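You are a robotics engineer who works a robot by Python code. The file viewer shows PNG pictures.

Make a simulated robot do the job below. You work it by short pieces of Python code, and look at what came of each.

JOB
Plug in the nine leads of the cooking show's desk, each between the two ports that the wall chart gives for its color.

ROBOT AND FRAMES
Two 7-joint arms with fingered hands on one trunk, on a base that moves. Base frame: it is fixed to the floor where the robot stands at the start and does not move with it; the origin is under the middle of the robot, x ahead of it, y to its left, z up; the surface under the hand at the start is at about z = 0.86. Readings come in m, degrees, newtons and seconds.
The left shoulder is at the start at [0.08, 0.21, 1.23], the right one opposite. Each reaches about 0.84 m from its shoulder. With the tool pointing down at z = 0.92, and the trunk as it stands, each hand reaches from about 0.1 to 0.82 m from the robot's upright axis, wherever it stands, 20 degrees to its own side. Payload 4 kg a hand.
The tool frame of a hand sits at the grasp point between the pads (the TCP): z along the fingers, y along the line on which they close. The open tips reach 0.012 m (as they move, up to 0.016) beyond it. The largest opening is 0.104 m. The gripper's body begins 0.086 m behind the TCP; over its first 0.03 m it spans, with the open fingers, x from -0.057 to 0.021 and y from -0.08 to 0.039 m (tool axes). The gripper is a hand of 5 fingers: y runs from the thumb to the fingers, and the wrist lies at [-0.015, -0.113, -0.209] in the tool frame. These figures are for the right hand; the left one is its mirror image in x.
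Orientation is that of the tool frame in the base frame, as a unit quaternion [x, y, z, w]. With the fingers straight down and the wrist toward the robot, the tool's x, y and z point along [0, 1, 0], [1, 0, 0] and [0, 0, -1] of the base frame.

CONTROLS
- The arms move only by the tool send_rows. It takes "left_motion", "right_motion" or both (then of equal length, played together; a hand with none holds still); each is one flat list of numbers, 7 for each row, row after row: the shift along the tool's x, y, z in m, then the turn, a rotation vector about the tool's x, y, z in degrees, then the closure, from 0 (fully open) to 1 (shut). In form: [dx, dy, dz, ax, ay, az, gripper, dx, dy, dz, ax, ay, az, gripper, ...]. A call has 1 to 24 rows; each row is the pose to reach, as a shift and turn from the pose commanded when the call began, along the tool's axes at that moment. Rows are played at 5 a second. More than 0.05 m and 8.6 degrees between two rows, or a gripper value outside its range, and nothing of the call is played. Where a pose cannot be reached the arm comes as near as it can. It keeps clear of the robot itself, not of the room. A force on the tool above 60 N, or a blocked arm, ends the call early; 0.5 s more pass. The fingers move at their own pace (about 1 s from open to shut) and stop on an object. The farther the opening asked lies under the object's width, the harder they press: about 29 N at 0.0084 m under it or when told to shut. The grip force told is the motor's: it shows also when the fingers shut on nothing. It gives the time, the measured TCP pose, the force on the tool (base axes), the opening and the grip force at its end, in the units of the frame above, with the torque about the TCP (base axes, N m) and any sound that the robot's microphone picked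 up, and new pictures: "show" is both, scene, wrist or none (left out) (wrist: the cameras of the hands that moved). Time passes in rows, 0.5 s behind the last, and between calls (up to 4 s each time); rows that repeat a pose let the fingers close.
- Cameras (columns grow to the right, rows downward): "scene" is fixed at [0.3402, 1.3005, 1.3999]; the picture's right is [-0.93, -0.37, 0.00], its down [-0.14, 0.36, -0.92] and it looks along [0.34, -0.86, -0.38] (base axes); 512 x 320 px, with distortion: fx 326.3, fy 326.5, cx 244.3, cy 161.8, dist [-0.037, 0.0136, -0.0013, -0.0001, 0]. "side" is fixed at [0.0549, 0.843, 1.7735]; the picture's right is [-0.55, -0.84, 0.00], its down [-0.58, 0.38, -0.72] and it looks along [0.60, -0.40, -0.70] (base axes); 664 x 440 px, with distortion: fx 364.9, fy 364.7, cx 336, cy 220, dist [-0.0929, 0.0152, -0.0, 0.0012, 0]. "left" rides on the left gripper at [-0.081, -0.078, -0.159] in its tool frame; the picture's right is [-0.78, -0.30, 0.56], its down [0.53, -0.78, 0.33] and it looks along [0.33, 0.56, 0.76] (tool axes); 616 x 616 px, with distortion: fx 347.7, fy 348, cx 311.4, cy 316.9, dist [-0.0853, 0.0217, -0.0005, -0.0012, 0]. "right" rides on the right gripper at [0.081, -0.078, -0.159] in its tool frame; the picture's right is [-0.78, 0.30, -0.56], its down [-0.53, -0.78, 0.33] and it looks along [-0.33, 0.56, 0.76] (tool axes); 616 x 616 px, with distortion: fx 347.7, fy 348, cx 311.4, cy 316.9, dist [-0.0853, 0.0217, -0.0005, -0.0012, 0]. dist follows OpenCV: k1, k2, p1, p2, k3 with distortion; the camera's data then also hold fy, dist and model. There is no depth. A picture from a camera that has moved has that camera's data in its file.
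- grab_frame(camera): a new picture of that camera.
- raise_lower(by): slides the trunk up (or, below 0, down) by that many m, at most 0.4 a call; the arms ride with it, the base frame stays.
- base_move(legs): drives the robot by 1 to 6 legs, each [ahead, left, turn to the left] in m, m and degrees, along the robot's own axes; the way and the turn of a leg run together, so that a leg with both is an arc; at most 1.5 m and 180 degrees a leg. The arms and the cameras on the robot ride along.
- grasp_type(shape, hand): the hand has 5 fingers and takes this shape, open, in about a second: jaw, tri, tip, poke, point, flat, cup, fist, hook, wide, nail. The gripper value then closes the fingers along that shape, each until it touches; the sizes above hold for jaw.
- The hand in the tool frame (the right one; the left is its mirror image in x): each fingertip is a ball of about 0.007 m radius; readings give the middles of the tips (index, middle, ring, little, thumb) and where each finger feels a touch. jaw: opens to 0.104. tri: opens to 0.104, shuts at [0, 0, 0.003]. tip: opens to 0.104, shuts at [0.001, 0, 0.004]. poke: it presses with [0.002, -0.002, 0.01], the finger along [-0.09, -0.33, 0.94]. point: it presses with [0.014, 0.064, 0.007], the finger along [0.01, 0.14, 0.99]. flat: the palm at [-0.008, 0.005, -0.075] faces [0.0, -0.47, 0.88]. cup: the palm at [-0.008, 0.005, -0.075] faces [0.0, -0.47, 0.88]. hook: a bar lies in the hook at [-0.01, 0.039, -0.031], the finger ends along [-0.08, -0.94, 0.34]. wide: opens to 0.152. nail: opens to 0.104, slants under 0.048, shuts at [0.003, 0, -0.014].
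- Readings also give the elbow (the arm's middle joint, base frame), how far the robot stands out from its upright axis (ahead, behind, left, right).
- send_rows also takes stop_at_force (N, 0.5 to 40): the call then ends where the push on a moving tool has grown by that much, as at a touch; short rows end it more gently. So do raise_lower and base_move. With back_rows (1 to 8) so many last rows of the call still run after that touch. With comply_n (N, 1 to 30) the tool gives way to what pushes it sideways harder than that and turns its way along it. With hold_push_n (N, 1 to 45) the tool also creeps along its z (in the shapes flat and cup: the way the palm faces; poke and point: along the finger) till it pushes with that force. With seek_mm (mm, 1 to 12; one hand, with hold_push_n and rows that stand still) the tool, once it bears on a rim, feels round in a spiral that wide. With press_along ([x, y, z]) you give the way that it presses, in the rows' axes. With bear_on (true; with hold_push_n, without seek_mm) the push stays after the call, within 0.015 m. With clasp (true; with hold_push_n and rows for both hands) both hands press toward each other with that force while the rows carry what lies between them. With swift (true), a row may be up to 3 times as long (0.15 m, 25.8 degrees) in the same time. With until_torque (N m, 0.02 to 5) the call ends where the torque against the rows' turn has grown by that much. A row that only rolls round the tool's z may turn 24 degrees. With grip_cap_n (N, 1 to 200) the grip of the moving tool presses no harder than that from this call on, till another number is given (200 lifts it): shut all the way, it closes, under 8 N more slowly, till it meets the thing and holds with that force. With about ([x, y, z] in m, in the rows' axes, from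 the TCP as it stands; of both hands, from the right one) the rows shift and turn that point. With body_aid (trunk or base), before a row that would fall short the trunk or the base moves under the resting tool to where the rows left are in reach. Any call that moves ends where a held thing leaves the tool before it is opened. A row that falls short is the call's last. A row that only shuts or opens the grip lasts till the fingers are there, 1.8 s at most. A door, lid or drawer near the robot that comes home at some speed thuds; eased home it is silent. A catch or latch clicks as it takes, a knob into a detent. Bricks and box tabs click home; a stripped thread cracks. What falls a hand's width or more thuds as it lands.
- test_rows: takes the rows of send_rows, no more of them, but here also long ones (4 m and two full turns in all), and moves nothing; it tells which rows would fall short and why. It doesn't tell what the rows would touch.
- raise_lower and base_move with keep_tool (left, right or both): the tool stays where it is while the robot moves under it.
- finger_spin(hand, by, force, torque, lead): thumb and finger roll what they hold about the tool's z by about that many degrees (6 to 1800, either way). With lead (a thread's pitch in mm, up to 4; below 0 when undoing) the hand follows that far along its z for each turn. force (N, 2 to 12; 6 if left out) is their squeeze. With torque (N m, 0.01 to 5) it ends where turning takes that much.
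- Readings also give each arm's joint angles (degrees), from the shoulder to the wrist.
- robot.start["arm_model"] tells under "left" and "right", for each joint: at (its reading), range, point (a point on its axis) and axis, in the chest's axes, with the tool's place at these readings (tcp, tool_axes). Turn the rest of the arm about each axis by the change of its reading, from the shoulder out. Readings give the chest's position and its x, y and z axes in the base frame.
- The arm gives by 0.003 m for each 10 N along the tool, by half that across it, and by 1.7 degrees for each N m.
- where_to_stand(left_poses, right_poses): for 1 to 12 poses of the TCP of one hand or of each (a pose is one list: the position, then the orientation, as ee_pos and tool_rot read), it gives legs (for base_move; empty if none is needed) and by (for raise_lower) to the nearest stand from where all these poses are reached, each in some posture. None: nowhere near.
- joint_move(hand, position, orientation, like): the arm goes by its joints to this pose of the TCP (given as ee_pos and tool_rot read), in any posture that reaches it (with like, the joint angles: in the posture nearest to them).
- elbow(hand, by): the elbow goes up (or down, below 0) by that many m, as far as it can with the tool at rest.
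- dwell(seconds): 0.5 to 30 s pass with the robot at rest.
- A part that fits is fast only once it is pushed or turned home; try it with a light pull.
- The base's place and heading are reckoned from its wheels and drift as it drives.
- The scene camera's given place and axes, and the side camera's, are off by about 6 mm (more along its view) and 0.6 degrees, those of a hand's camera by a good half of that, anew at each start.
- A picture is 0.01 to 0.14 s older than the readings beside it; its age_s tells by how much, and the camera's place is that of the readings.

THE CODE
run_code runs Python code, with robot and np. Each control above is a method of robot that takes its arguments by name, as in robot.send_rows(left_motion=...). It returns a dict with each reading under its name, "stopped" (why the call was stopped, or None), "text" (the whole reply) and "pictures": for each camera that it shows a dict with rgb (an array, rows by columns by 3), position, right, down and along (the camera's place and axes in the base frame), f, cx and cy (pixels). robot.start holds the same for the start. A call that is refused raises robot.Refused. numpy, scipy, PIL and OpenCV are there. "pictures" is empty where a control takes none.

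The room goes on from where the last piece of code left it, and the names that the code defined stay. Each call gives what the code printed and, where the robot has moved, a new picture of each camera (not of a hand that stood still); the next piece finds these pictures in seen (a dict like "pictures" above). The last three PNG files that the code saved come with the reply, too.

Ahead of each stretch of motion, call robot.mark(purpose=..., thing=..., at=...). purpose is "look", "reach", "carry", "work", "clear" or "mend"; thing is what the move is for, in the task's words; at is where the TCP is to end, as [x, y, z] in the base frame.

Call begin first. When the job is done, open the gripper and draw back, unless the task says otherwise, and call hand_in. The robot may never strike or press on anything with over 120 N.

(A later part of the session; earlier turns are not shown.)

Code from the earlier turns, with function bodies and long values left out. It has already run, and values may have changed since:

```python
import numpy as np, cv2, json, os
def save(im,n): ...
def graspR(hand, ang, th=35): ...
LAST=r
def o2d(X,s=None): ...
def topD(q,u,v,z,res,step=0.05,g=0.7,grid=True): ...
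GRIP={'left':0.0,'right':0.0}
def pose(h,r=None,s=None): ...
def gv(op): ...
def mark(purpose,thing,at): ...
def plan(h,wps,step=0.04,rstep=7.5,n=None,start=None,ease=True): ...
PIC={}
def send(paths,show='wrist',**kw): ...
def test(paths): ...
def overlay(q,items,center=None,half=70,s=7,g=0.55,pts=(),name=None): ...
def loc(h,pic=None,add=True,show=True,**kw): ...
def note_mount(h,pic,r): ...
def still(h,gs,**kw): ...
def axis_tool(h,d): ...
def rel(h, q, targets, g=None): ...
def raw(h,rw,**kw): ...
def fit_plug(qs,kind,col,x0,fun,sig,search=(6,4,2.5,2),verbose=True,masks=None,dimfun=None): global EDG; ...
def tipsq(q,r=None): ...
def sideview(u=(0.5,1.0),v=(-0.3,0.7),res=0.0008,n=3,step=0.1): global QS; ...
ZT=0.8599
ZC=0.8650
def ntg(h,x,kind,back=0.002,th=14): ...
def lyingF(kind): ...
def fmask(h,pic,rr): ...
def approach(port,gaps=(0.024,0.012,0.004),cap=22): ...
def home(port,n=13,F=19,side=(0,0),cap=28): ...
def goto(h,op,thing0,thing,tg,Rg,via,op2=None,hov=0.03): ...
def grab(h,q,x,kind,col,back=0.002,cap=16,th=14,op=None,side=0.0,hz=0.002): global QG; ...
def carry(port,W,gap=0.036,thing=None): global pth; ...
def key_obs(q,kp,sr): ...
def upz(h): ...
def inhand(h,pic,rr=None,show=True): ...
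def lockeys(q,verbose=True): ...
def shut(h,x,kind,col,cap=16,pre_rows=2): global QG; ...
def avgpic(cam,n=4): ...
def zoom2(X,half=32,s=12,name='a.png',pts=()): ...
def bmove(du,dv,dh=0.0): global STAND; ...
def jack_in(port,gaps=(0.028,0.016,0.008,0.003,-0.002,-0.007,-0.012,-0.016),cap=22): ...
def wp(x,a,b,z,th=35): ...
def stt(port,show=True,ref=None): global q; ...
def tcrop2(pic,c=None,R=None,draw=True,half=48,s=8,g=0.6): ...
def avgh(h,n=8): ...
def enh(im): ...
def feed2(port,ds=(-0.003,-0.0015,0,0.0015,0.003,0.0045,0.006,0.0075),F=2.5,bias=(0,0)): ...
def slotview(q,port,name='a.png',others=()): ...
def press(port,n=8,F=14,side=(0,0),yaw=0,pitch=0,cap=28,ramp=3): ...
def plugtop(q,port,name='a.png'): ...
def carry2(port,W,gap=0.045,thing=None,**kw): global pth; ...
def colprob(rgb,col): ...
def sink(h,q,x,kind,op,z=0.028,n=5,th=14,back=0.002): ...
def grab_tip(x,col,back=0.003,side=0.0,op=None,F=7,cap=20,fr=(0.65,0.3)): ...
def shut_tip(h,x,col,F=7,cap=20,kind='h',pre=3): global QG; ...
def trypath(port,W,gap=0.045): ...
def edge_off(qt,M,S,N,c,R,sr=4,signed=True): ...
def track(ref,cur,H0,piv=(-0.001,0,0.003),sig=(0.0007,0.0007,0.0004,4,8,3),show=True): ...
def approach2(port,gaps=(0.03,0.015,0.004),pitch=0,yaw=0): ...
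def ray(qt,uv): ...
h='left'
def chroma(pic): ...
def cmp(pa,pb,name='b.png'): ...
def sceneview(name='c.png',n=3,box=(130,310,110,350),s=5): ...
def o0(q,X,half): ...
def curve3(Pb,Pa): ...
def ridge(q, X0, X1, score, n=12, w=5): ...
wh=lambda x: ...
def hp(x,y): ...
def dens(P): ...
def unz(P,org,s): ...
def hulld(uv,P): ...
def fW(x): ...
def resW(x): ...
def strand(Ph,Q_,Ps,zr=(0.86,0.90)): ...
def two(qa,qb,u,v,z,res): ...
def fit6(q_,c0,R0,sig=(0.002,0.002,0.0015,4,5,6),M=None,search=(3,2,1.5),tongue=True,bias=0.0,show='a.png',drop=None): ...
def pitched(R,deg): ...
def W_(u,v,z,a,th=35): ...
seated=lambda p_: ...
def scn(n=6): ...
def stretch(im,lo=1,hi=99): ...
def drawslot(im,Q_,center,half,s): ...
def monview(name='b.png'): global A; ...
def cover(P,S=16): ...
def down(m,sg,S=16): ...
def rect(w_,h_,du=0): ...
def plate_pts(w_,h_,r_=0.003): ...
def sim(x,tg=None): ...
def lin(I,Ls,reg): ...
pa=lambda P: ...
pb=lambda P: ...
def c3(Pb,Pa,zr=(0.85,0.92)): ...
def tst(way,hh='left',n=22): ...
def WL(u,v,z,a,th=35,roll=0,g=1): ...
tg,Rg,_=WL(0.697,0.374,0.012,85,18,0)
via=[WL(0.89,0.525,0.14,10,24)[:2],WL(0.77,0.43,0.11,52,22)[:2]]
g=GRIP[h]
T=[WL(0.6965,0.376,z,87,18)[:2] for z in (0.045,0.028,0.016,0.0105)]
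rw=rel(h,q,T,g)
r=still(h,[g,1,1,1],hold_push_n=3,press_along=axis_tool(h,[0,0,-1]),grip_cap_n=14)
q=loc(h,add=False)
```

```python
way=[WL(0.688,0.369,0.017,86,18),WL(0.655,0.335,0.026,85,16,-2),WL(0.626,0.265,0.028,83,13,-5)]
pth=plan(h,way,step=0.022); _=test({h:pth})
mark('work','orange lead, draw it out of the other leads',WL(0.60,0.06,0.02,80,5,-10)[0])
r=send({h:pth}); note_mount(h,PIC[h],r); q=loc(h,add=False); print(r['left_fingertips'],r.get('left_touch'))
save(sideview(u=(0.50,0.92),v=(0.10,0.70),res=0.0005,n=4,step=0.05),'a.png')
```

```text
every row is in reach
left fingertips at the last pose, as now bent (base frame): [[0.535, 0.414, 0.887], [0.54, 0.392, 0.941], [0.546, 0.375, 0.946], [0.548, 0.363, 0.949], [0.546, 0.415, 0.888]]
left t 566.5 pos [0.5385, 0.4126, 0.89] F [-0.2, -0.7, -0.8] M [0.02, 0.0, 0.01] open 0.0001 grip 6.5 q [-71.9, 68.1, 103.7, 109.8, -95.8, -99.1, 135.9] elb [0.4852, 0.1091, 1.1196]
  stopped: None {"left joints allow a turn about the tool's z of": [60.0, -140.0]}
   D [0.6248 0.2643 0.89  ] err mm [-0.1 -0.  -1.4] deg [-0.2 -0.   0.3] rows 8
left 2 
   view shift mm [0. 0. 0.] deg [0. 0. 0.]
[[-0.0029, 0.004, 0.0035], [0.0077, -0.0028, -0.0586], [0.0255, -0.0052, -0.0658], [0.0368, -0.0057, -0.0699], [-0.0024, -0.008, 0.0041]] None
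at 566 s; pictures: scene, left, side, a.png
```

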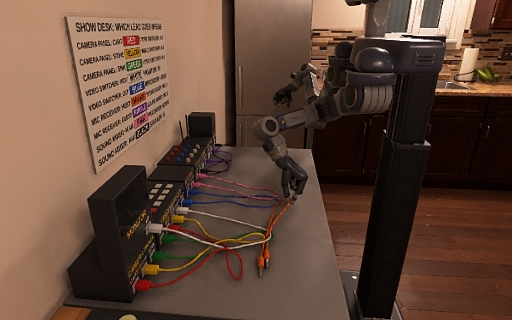

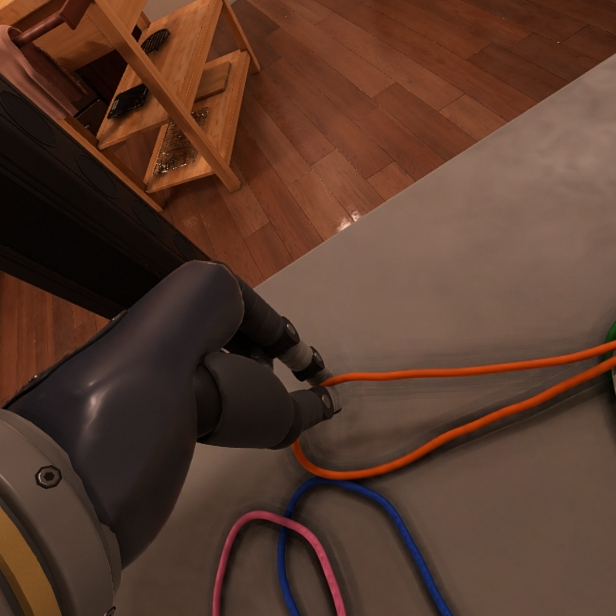

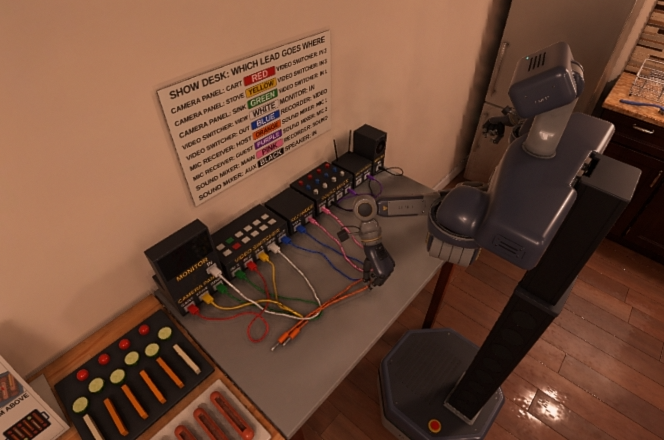

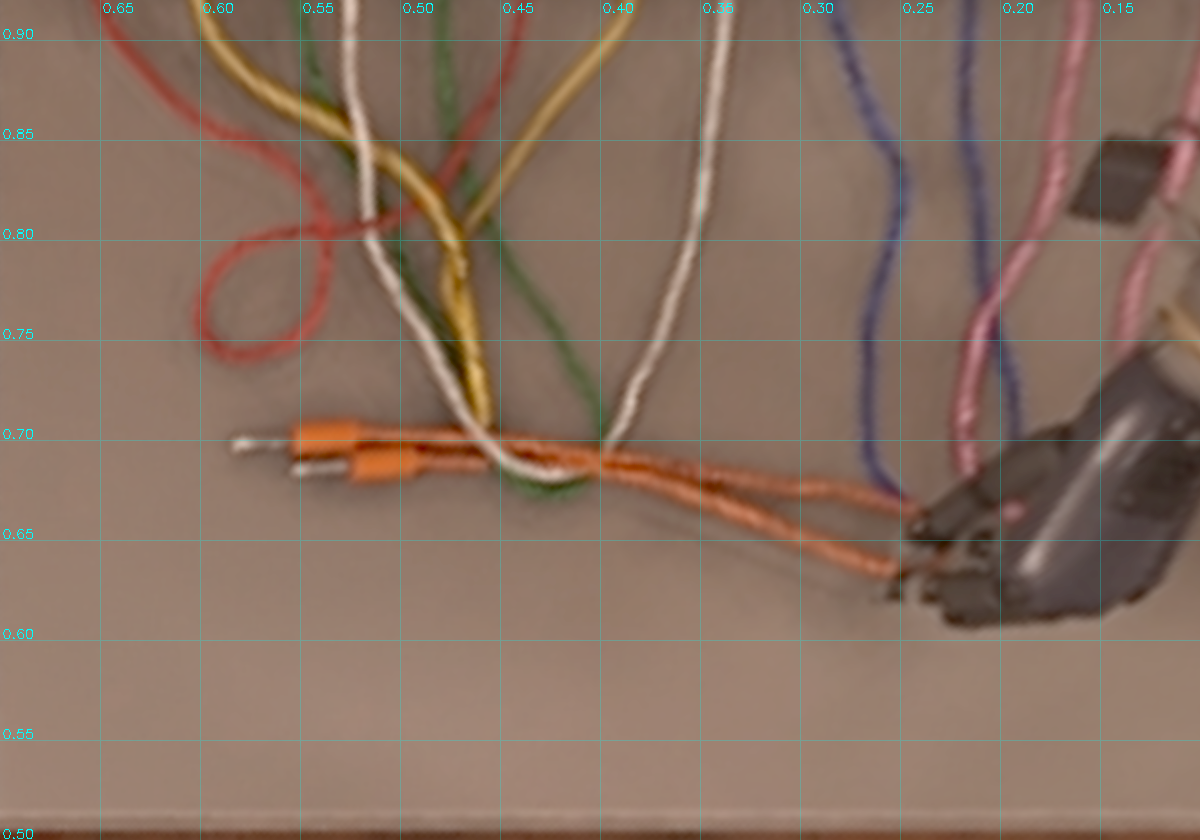

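```python
way=[WL(0.612,0.20,0.026,82,10,-8),WL(0.606,0.14,0.026,80,7,-10)]
pth=plan(h,way,step=0.02,ease=False); t_=test({h:pth})
r=send({h:pth},stop_at_force=3); note_mount(h,PIC[h],r); q=loc(h,add=False); print(r['left_fingertips'],r.get('left_touch'),r.get('heard'))
save(sideview(u=(0.50,0.92),v=(0.05,0.65),res=0.0005,n=4,step=0.05),'a.png'); zoom2([0.68,0.40,ZC],half=44,s=9,name='b.png')
```

```text
every row is in reach
left fingertips at the last pose, as now bent (base frame): [[0.548, 0.29, 0.886], [0.544, 0.271, 0.948], [0.548, 0.253, 0.953], [0.548, 0.241, 0.955], [0.56, 0.29, 0.888]]
left t 572.0 pos [0.5498, 0.2854, 0.889] F [0.4, -0.1, 0.0] M [0.02, 0.03, -0.02] open 0.0001 grip 6.0 q [-90.6, 79.7, 108.2, 109.5, -92.8, -96.9, 151.9] elb [0.4039, 0.063, 1.1769]
  stopped: None {"left joints allow a turn about the tool's z of": [30.0, -10.0]}
   D [0.6027 0.1385 0.889 ] err mm [-1.9 -1.3 -0.4] deg [ 0.1  0.1 -0.3] rows 7
left 2 
   view shift mm [0. 0. 0.] deg [0. 0. 0.]
[[-0.0029, 0.004, 0.0035], [0.0077, -0.0028, -0.0586], [0.0255, -0.0052, -0.0658], [0.0368, -0.0057, -0.0699], [-0.0024, -0.008, 0.0041]] None None
at 572 s; pictures: scene, left, side, a.png, b.png
```

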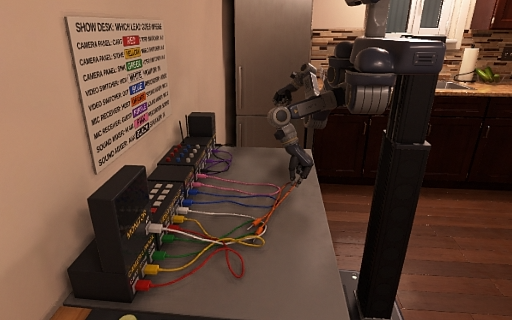

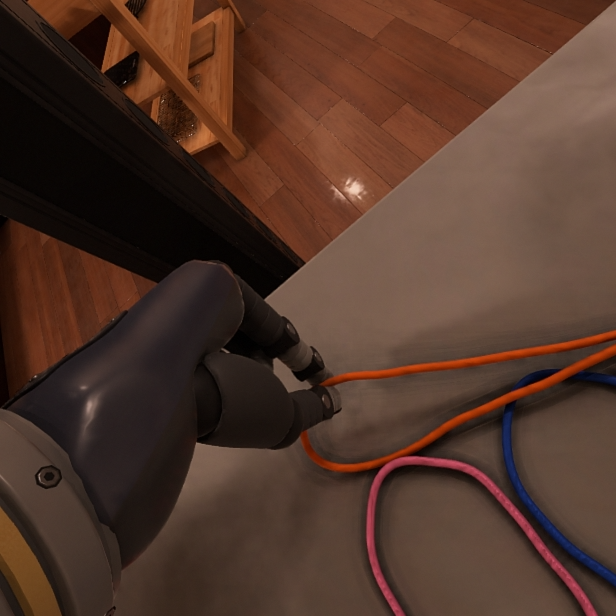

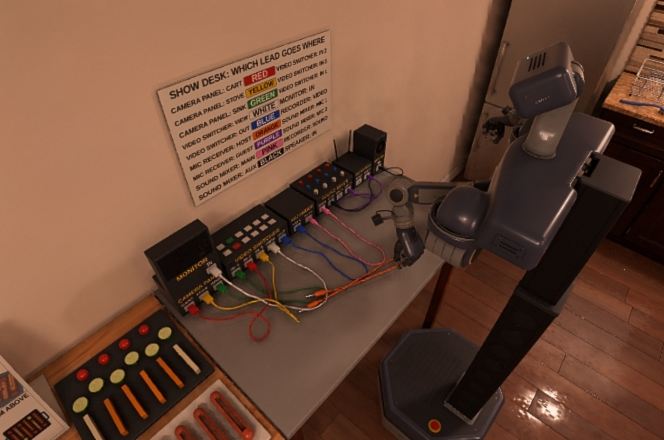

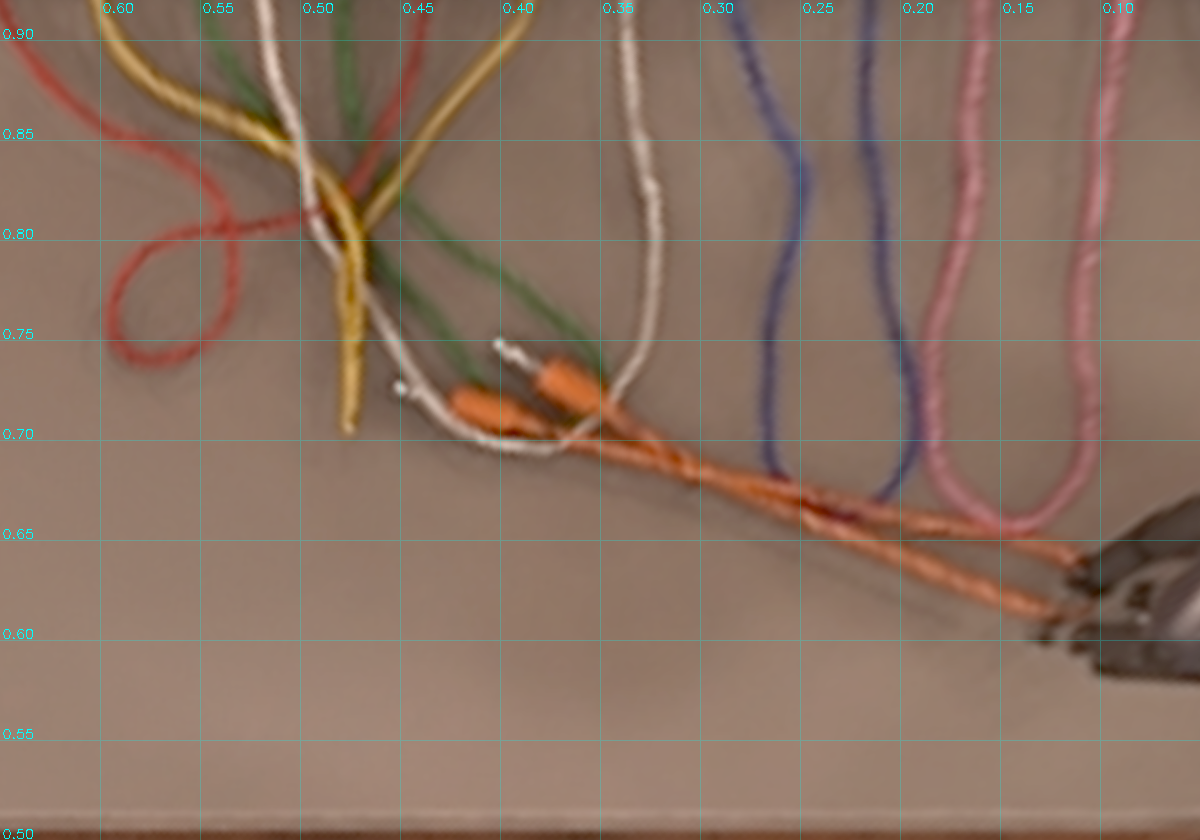

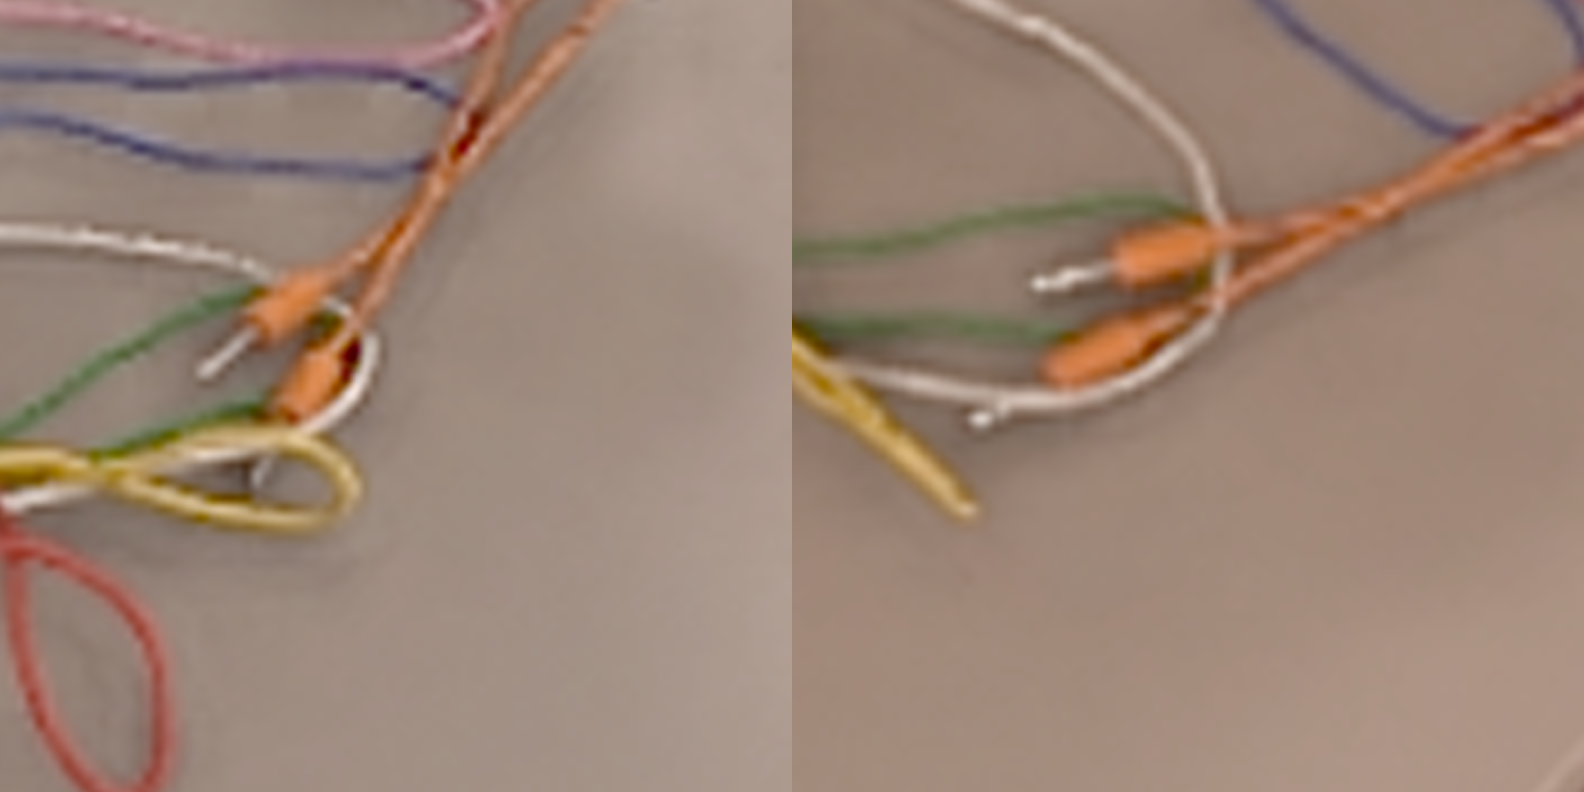

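```python
def shift_z(way,dz): return [(p_-[0,0,dz],R_,g_) for p_,R_,g_ in way]
X1=[WL(0.635,0.06,0.07,55,10,-8),WL(0.71,-0.03,0.11,10,15,-5),WL(0.78,-0.15,0.09,-25,25),WL(0.79,-0.27,0.03,-50,35)]
X2=[WL(0.66,0.08,0.07,50,10,-8),WL(0.74,0.0,0.11,0,15,-5),WL(0.80,-0.13,0.09,-35,25),WL(0.79,-0.27,0.03,-60,35)]
T1=[WL(0.59,0.07,0.04,55,5,-8),WL(0.57,0.0,0.04,20,5,-5),WL(0.56,-0.07,0.02,-10,10,0)]
T2=[WL(0.59,0.07,0.04,70,0,-8),WL(0.57,0.0,0.04,60,-5,-5),WL(0.56,-0.05,0.02,50,-5,0)]
for nm,way in [('X1',X1),('X2',X2),('T1',T1),('T2',T2)]:
    print(nm,tst(way,n=22)[:200])
p,R=pose(h)
for dz in (0.1,0.18):
    for nm,way in [('T1',T1),('T2',T2)]:
        print(nm,dz,tst([(p-[0,0,dz*0.3],R,1)]+shift_z(way[:1],dz*0.7)+shift_z(way[1:],dz),n=22)[:200])
```

```text
X1 every row is in reach
X2 every row is in reach
T1 left hand would fall short: row 9, 10, 11, 12, 13, 14, 15, 16, 17, 18, 19, 20, 21, 22 (row 9: the arm would meet the robot's body; short by 0.008 m and 4.0 degrees; the last pose is in reach with the 
T2 every row is in reach
T1 0.1 every row is in reach
T2 0.1 every row is in reach
T1 0.18 every row is in reach
T2 0.18 every row is in reach
at 572 s; pictures: scene, side
```

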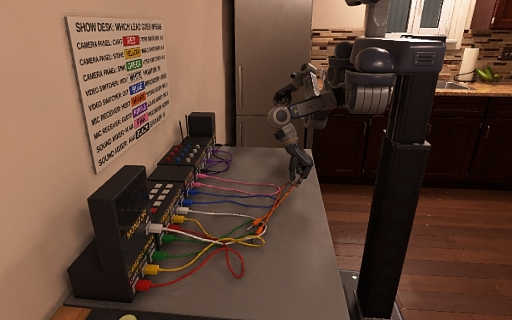

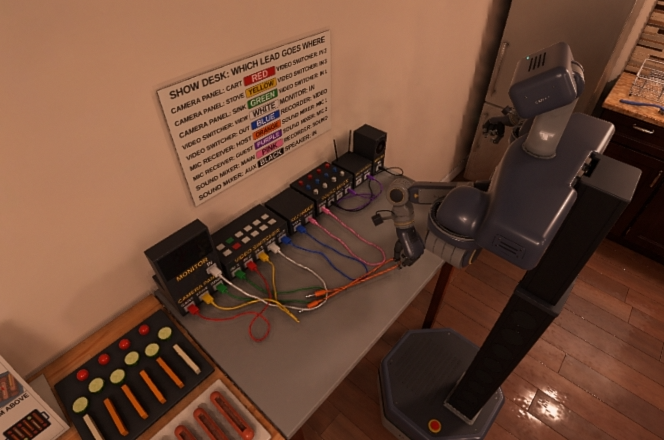

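```python
def tract(path,X,Lc):
    X=np.array(X,float); out=[]
    for p_,_,_ in path:
        for k in range(4):
            Hh_=p_[2]-ZT-0.005; l=np.sqrt(max(Lc**2-Hh_**2,1e-4))*(1 if Hh_<0.05 else 0.97); d=X-p_[:2]; n=np.linalg.norm(d)
            if n>l: X=p_[:2]+d/n*l; hd=np.degrees(np.arctan2(d[1],d[0]))
        out.append(X.copy())
    return X.round(3),round(hd)
for nm,way in [('X3',[WL(0.635,0.07,0.08,55,10,-8),WL(0.71,-0.02,0.14,12,18,-5),WL(0.775,-0.13,0.17,-20,28),WL(0.78,-0.235,0.16,-40,35),WL(0.73,-0.255,0.09,-52,35),WL(0.665,-0.245,0.022,-60,35)]),
               ('X4',[WL(0.65,0.08,0.08,52,10,-8),WL(0.74,0.0,0.14,5,18,-5),WL(0.80,-0.12,0.17,-25,28),WL(0.79,-0.235,0.16,-42,35),WL(0.735,-0.255,0.09,-52,35),WL(0.67,-0.245,0.022,-58,35)])]:
    print(nm,tst(way,n=24)[:300]); pp=plan(h,way,step=0.01); print(tract(pp,[0.72,0.365],0.25),tract(pp,[0.705,0.41],0.345))
print(LAST['right_elbow'],o2d(np.array(LAST['right_elbow'])))
```

```text
X3 every row is in reach
(array([ 0.744, -0.049]), 101) (array([0.732, 0.059]), 98)
X4 left hand would fall short: row 23 (row 23: the arm would meet the robot's body; short by 0.011 m and 1.0 degrees; another posture of the arm reaches the last pose; with body_aid the robot looks for a place from which the rows are in reach)
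(array([ 0.766, -0.047]), 97) (array([0.751, 0.06 ]), 96)
[0.5769, -0.2082, 0.9935] [ 0.5009 -0.3452  0.9935]
at 572 s; pictures: scene, side
```

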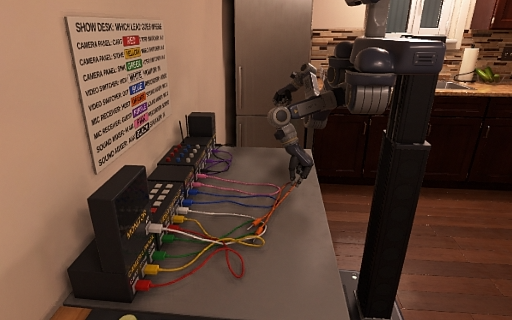

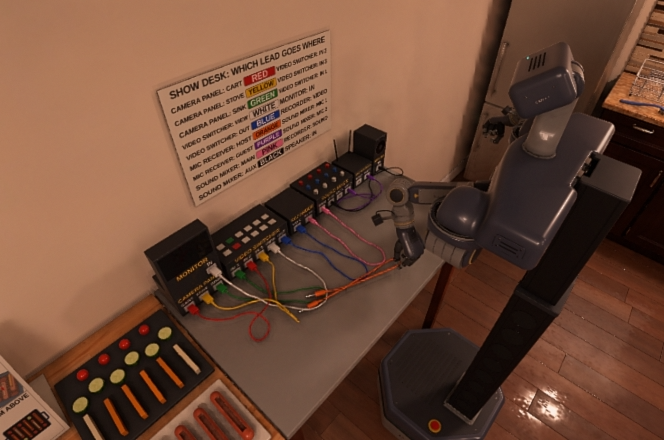

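```python
X3=[WL(0.612,0.10,0.04,70,8,-9),WL(0.645,0.05,0.085,48,11,-7),WL(0.715,-0.025,0.14,10,18,-5),WL(0.775,-0.13,0.17,-20,28),WL(0.78,-0.24,0.16,-40,35)]
pth=plan(h,X3,step=0.03); t_=test({h:pth})
if 'every row' in t_['text']:
    mark('carry','orange lead, to the clear desk before its ports',WL(0.665,-0.245,0.022,-60,35)[0])
    r=send({h:pth}); note_mount(h,PIC[h],r); q=loc(h,add=False); print(r['left_fingertips'],r.get('left_touch'),r.get('heard'))
    save(sideview(),'a.png'); sceneview('b.png',box=(90,310,120,360))
```

```text
every row is in reach
left fingertips at the last pose, as now bent (base frame): [[0.825, -0.029, 1.025], [0.781, -0.015, 1.07], [0.764, -0.011, 1.066], [0.753, -0.005, 1.062], [0.819, -0.039, 1.024]]
left t 576.9 pos [0.8192, -0.0304, 1.0266] F [-0.1, -0.9, -0.8] M [0.02, 0.04, 0.03] open 0.0001 grip 6.3 q [-91.2, 71.5, 57.2, 51.3, -98.0, -77.8, 112.5] elb [0.4011, 0.0769, 1.1198]
  stopped: None {"left joints allow a turn about the tool's z of": [290.0, 0.0]}
   D [ 0.781  -0.2363  1.0266] err mm [2.2 1.8 3.7] deg [-0.2 -0.2  0.4] rows 19
left 2 MIC1(0.2,-1.4|0.99) HOST(0.2,-1.4|0.99)
   view shift mm [-0.8 -0.3 -0.8] deg [-0.08 -0.01 -0.02]
[[-0.0018, 0.0049, 0.0042], [0.0077, -0.0028, -0.0586], [0.0255, -0.0052, -0.0658], [0.0368, -0.0057, -0.0699], [-0.0009, -0.0068, 0.0049]] None None
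at 577 s; pictures: scene, left, side, a.png, b.png
```

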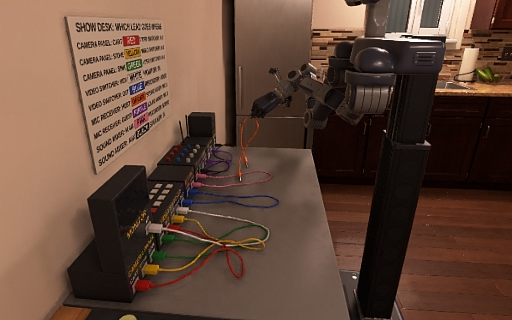

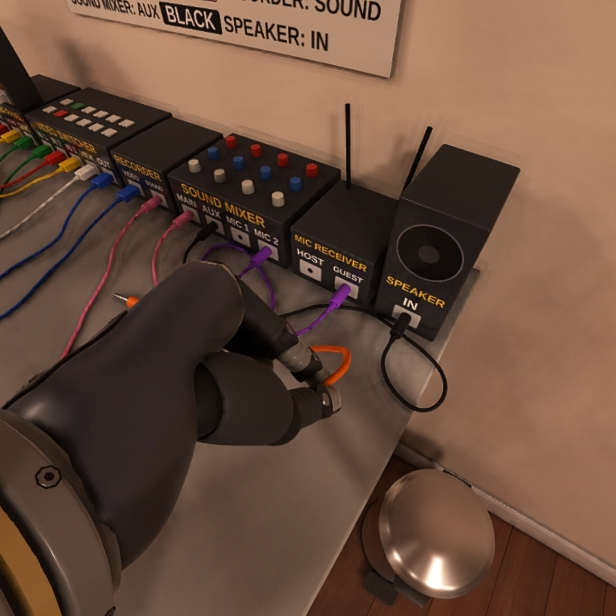

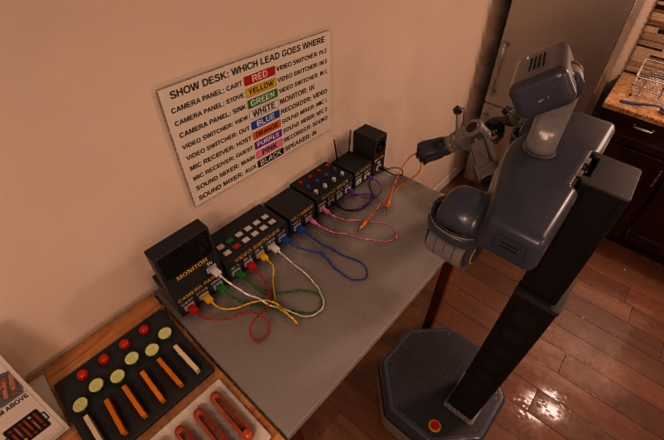

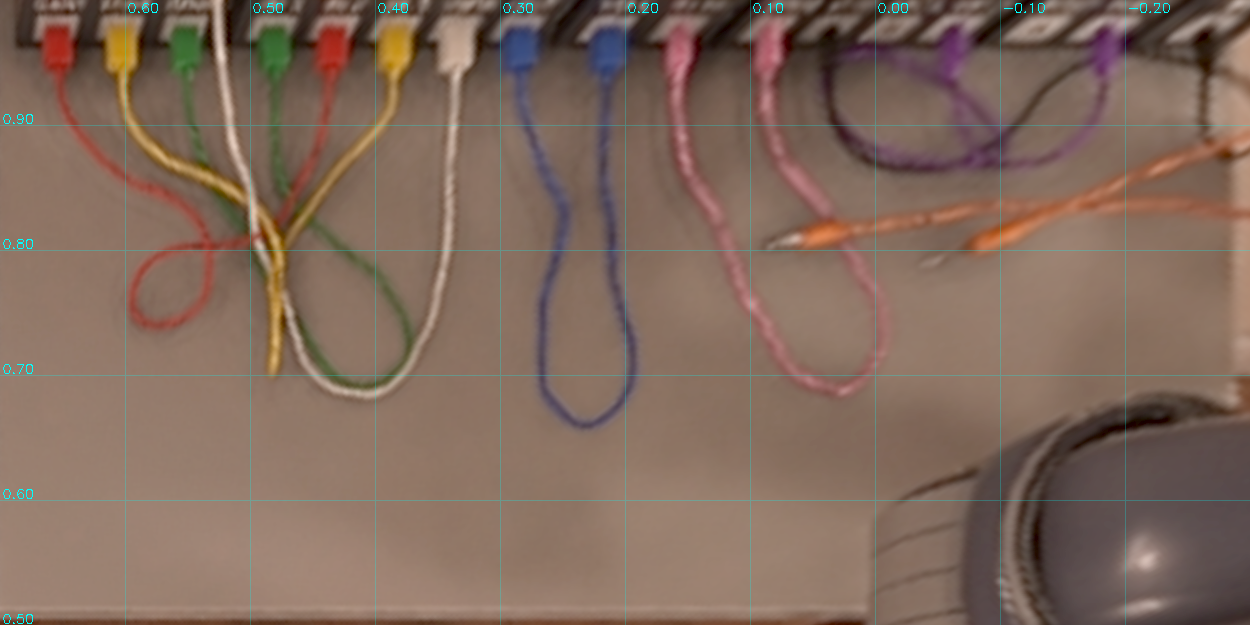

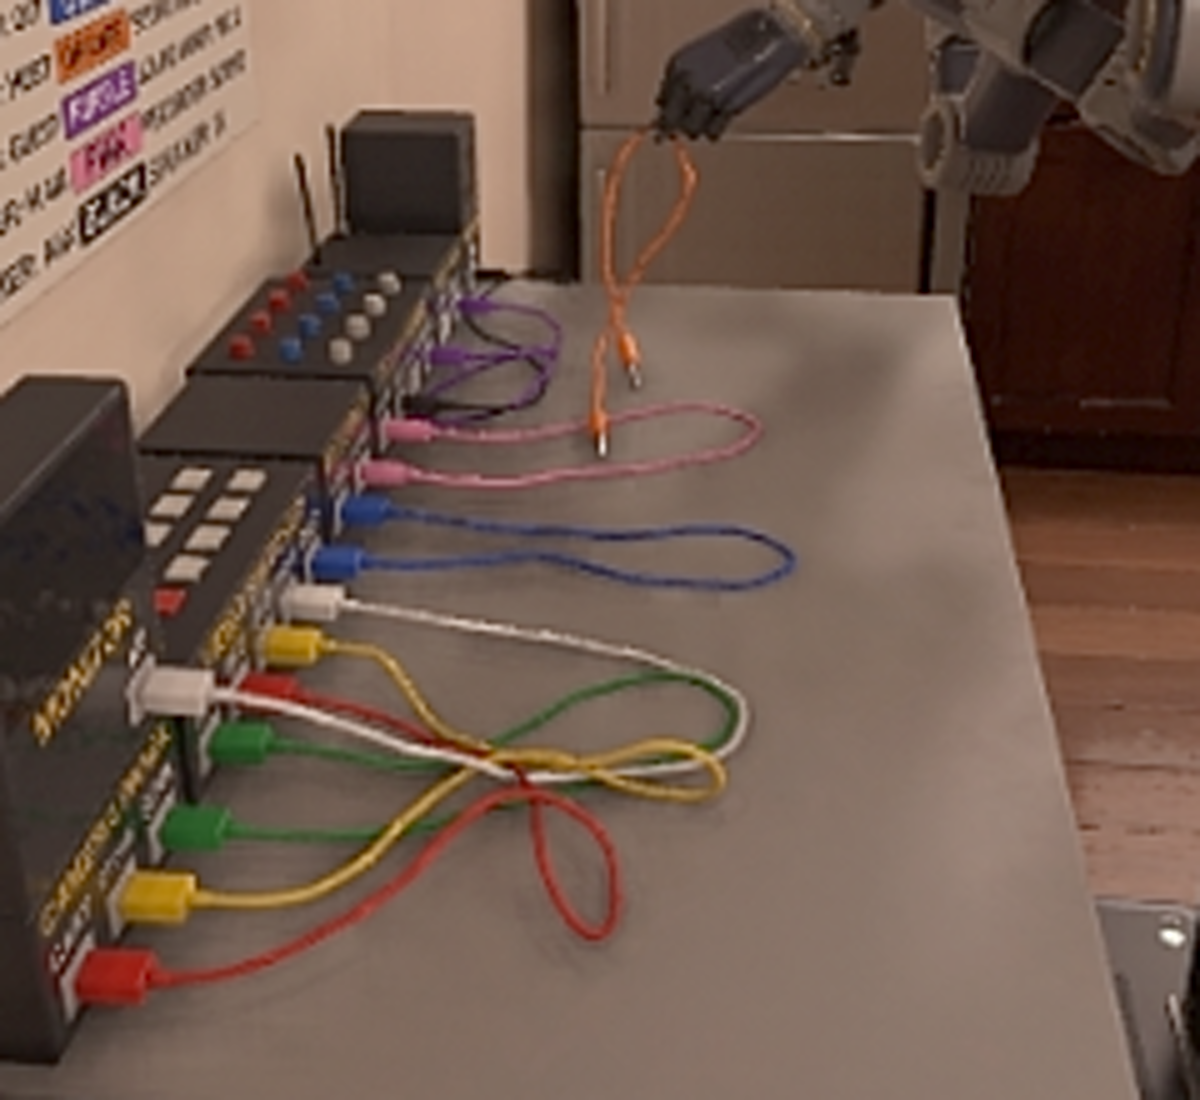

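```python
way=[WL(0.755,-0.244,0.122,-45,35),WL(0.715,-0.242,0.07,-52,35),WL(0.682,-0.232,0.02,-56,35)]
pth=plan(h,way,step=0.03); pe,Re,_=pth[-1]; g=gv(0.03)
pth=pth+[(pe,Re,g),(pe+[0,0,0.004],Re,g),(pe+[0,0.002,0.022],Re,g),(pe+[0.005,0.012,0.05],Re,g)]
t_=test({h:pth})
if 'every row' in t_['text']:
    r=send({h:pth[:-4]},show=None); mark('clear','orange lead',pth[-1][0])
    r=send({h:pth[-4:]}); note_mount(h,PIC[h],r); avgh(h,3); q=loc(h); print(r.get('heard'))
    save(sideview(u=(0.55,1.0),v=(-0.32,0.2),res=0.0005,n=4,step=0.05),'a.png'); save(topD(q,(0.6,1.0),(-0.32,0.2),ZT+0.0065,0.0005),'b.png')
```

```text
every row is in reach
left fingertips at the last pose, as now bent (base frame): [[0.729, -0.035, 0.93], [0.691, -0.012, 0.976], [0.676, -0.002, 0.972], [0.667, 0.006, 0.969], [0.721, -0.044, 0.93]]
left t 578.8 pos [0.7221, -0.049, 0.883] F [0.4, -0.4, 0.7] M [0.0, 0.02, 0.02] open 0.0001 grip 6.0 q [-105.2, 42.4, 49.1, 66.8, -73.8, -70.9, 112.3] elb [0.3319, 0.1627, 0.9943]
  stopped: None {"left joints allow a turn about the tool's z of": [80.0, -100.0]}
   D [ 0.6824 -0.2291  0.883 ] err mm [1.  0.7 0.1] deg [ 0.  -0.1 -0.3] rows 7
left t 580.2 pos [0.7222, -0.0364, 0.9339] F [1.0, -0.7, -0.4] M [-0.04, -0.03, 0.02] open 0.0301 grip 0.1 q [-98.7, 40.5, 34.4, 74.5, -65.0, -81.9, 106.8] elb [0.3586, 0.1731, 0.9826]
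  stopped: None {"left joints allow a turn about the tool's z of": [330.0, -110.0]}
   D [ 0.6858 -0.217   0.9339] err mm [-0.6  0.9  1. ] deg [ 0.1 -0.2  0.3] rows 4
left 2 MIC1(1.7,0.2|0.99) HOST(1.6,0.2|0.99)
   view shift mm [-0.5  1.   0.3] deg [ 0.01 -0.08 -0.04]
None
at 580 s; pictures: scene, left, side, a.png, b.png
```

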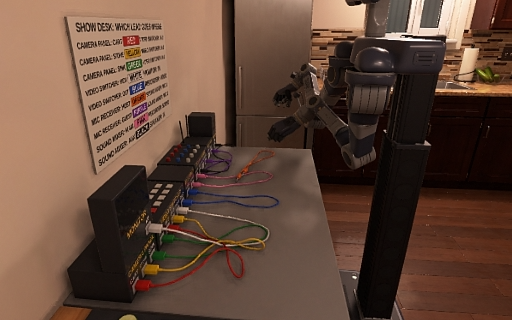

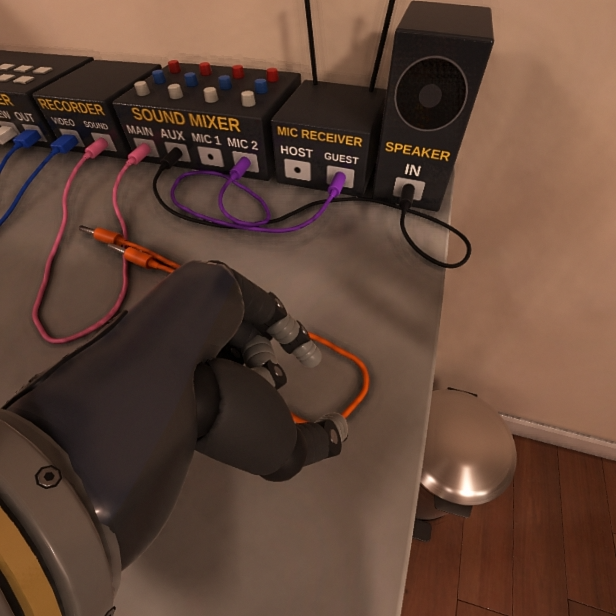

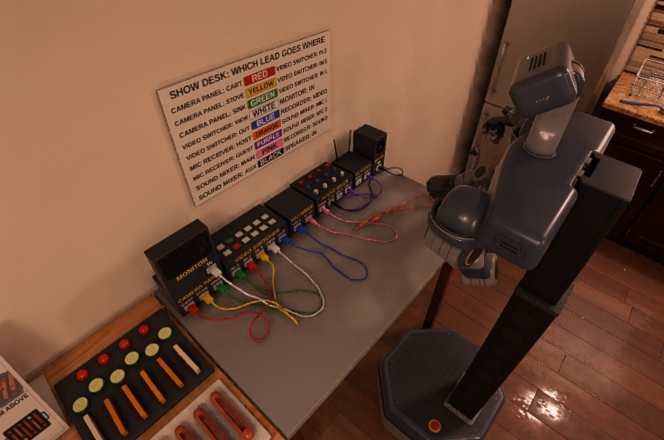

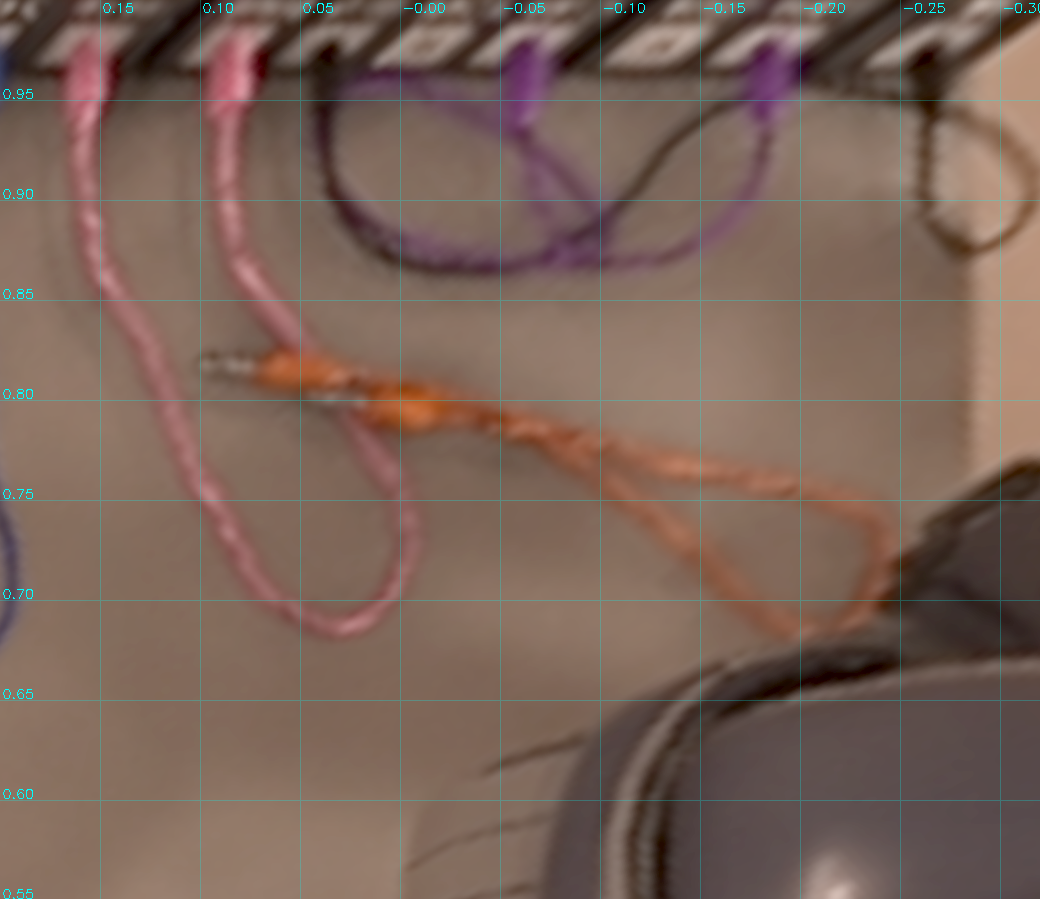

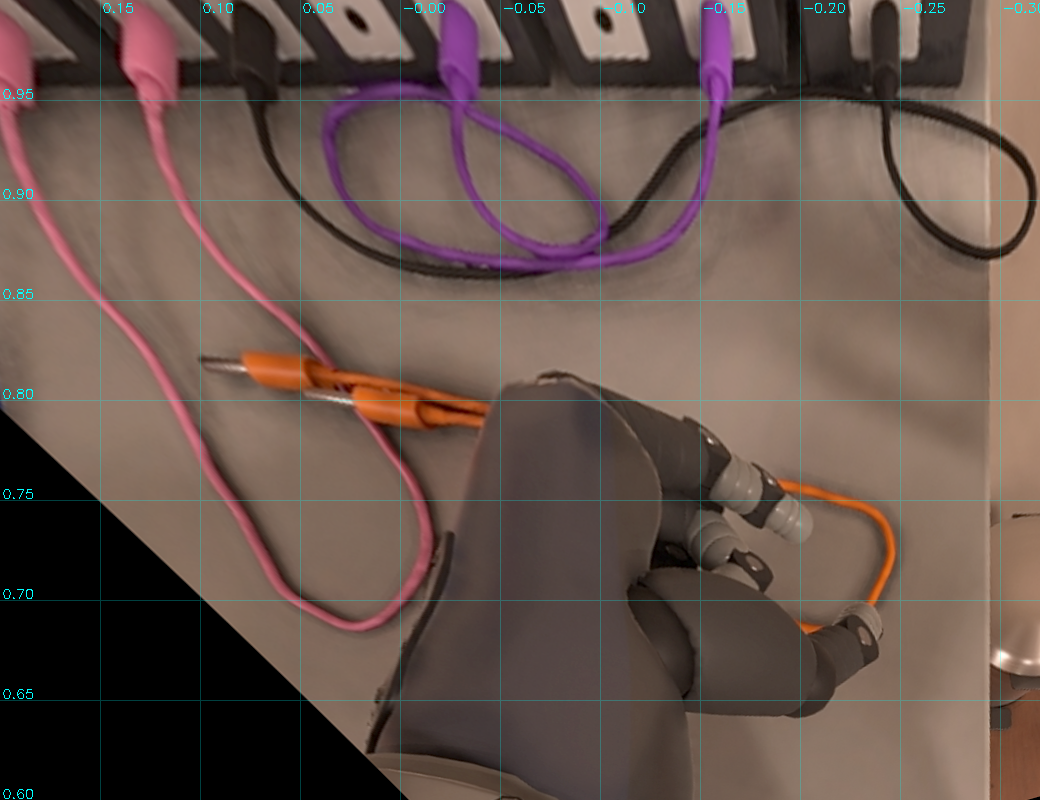

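```python
gl=GRIP['left']; gr=GRIP['right']
xo=np.array([0.815,0.063,83.])
wl=[WL(0.74,-0.09,0.115,-35,30,0,gl),WL(0.785,0.14,0.12,-12,18,0,gl),WL(0.78,0.38,0.125,5,15,0,gl),WL(0.72,0.60,0.14,20,25,0,gl)]
pl=plan('left',wl,step=0.046)
tg,Rg=ntg('right',xo,'j',0.001,14)
wr=[(np.array([0.73,-0.36,0.985]),graspR('right',65,14),gr),(np.array([0.795,-0.08,0.94]),graspR('right',78,14),gr),(tg+[0,0,0.035],Rg,gr)]
pr=plan('right',wr,step=0.046); print(len(pl),len(pr))
p0r=pose('right'); dly=24-len(pr); pr2=[(p0r[0],p0r[1],gr)]*dly+pr; pl2=pl+[pl[-1]]*(24-len(pl))
t_=test({'left':pl2,'right':pr2}); print([round(float(np.linalg.norm(a[0]-b[0])),2) for a,b in zip(pl2,pr2)])
```

```text
20 16
every row is in reach
left fingertips at the last pose, as now bent (base frame): [[0.534, 0.78, 0.998], [0.525, 0.742, 1.041], [0.511, 0.729, 1.042], [0.501, 0.719, 1.042], [0.559, 0.743, 0.999]]
right fingertips at the last pose, as now bent (base frame): [[0.795, 0.27, 0.899], [0.776, 0.248, 0.929], [0.775, 0.23, 0.933], [0.775, 0.218, 0.937], [0.759, 0.264, 0.9]]
[0.38, 0.42, 0.46, 0.5, 0.55, 0.59, 0.64, 0.68, 0.7, 0.7, 0.7, 0.7, 0.71, 0.71, 0.71, 0.71, 0.71, 0.71, 0.71, 0.69, 0.65, 0.61, 0.57, 0.56]
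at 580 s; pictures: scene, side
```

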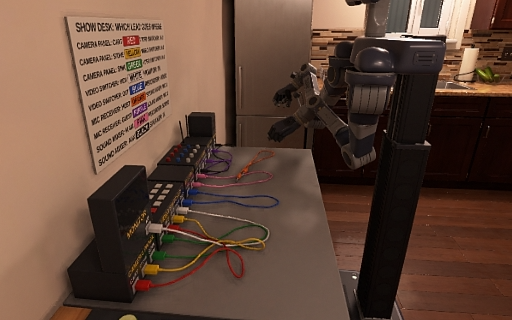

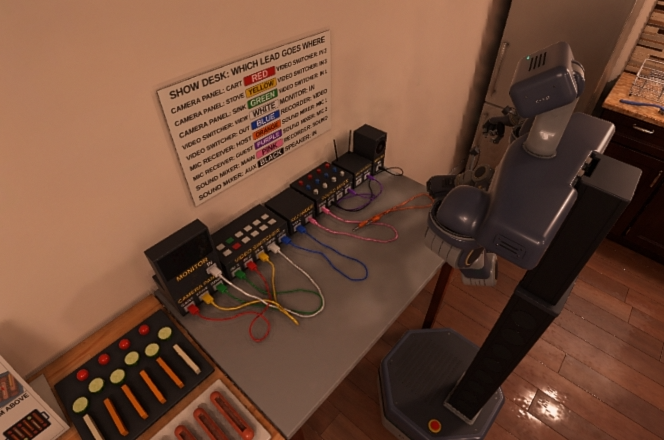

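```python
wl=[WL(0.74,-0.09,0.115,-35,30,0,gl),WL(0.785,0.14,0.12,-12,18,0,gl),WL(0.775,0.40,0.13,6,15,0,gl),WL(0.65,0.66,0.16,28,25,0,gl)]
pl=plan('left',wl,step=0.047); n=len(pl); pr2=[(p0r[0],p0r[1],gr)]*(n-len(pr))+pr
t_=test({'left':pl,'right':pr2}); print(n)
if 'every row' in t_['text']:
    h='right'; TH=14
    mark('reach','orange lead',tg)
    r=send({'left':pl,'right':pr2}); note_mount(h,PIC[h],r); avgh(h,4); q=lockeys(loc(h))
    fj=lyingF('j'); x=fit_plug(q,'j','orange',xo,fj,[0.006,0.006,8],search=(8,5,3,2),masks=[fmask(h,q,LAST)])
    overlay(q,[('j',)+fj(x)],half=90,s=6,name='a.png',pts=tipsq(q))
    save(topD(q,(0.76,0.88),(-0.03,0.13),ZT+0.0065,0.00015,step=0.02),'b.png')
```

```text
every row is in reach
left fingertips at the last pose, as now bent (base frame): [[0.448, 0.818, 1.018], [0.445, 0.779, 1.061], [0.433, 0.764, 1.062], [0.425, 0.753, 1.062], [0.479, 0.785, 1.019]]
right fingertips at the last pose, as now bent (base frame): [[0.795, 0.27, 0.899], [0.776, 0.248, 0.929], [0.775, 0.23, 0.933], [0.775, 0.218, 0.937], [0.759, 0.264, 0.9]]
21
left t 585.8 pos [0.4625, 0.8009, 1.0224] F [-0.3, 0.2, -0.5] M [0.01, 0.01, 0.04] open 0.0301 grip 0.0 q [7.2, 54.6, 65.0, 109.5, -52.4, -78.4, 28.2] elb [0.5814, 0.4266, 1.0419]
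  stopped: None {"left joints allow a turn about the tool's z of": [260.0, -160.0], "right joints allow a turn about the tool's z of": [60.0, -220.0]}
   D [0.652  0.659  1.0224] err mm [ 3.7 -0.9 -0.9] deg [-0.2  0.5 -0.3] rows 21
right t 585.8 pos [0.7773, 0.2678, 0.8854] F [0.5, -0.2, 1.4] M [-0.02, 0.0, -0.02] open 0.0211 grip 0.0 q [-7.0, 18.7, -32.2, 101.1, -8.4, -82.2, 50.2] elb [0.5343, -0.0326, 0.9348]
  stopped: None {"left joints allow a turn about the tool's z of": [260.0, -160.0], "right joints allow a turn about the tool's z of": [60.0, -220.0]}
   D [0.8179 0.0625 0.8854] err mm [ 1.3 -0.6 -1.6] deg [-0.3  0.1 -0. ] rows 21
right 2 MIC1(-0.3,-0.7|0.95) HOST(-0.4,-0.7|0.98)
   view shift mm [-0.5 -0.3 -0.1] deg [-0.02  0.02 -0.  ]
orange fit [ 0.8149  0.0633 85.2587] n 28 inl 25 med px 0.22
crop origin 203 299 scale 6
at 586 s; pictures: scene, right, left, side, a.png, b.png
```

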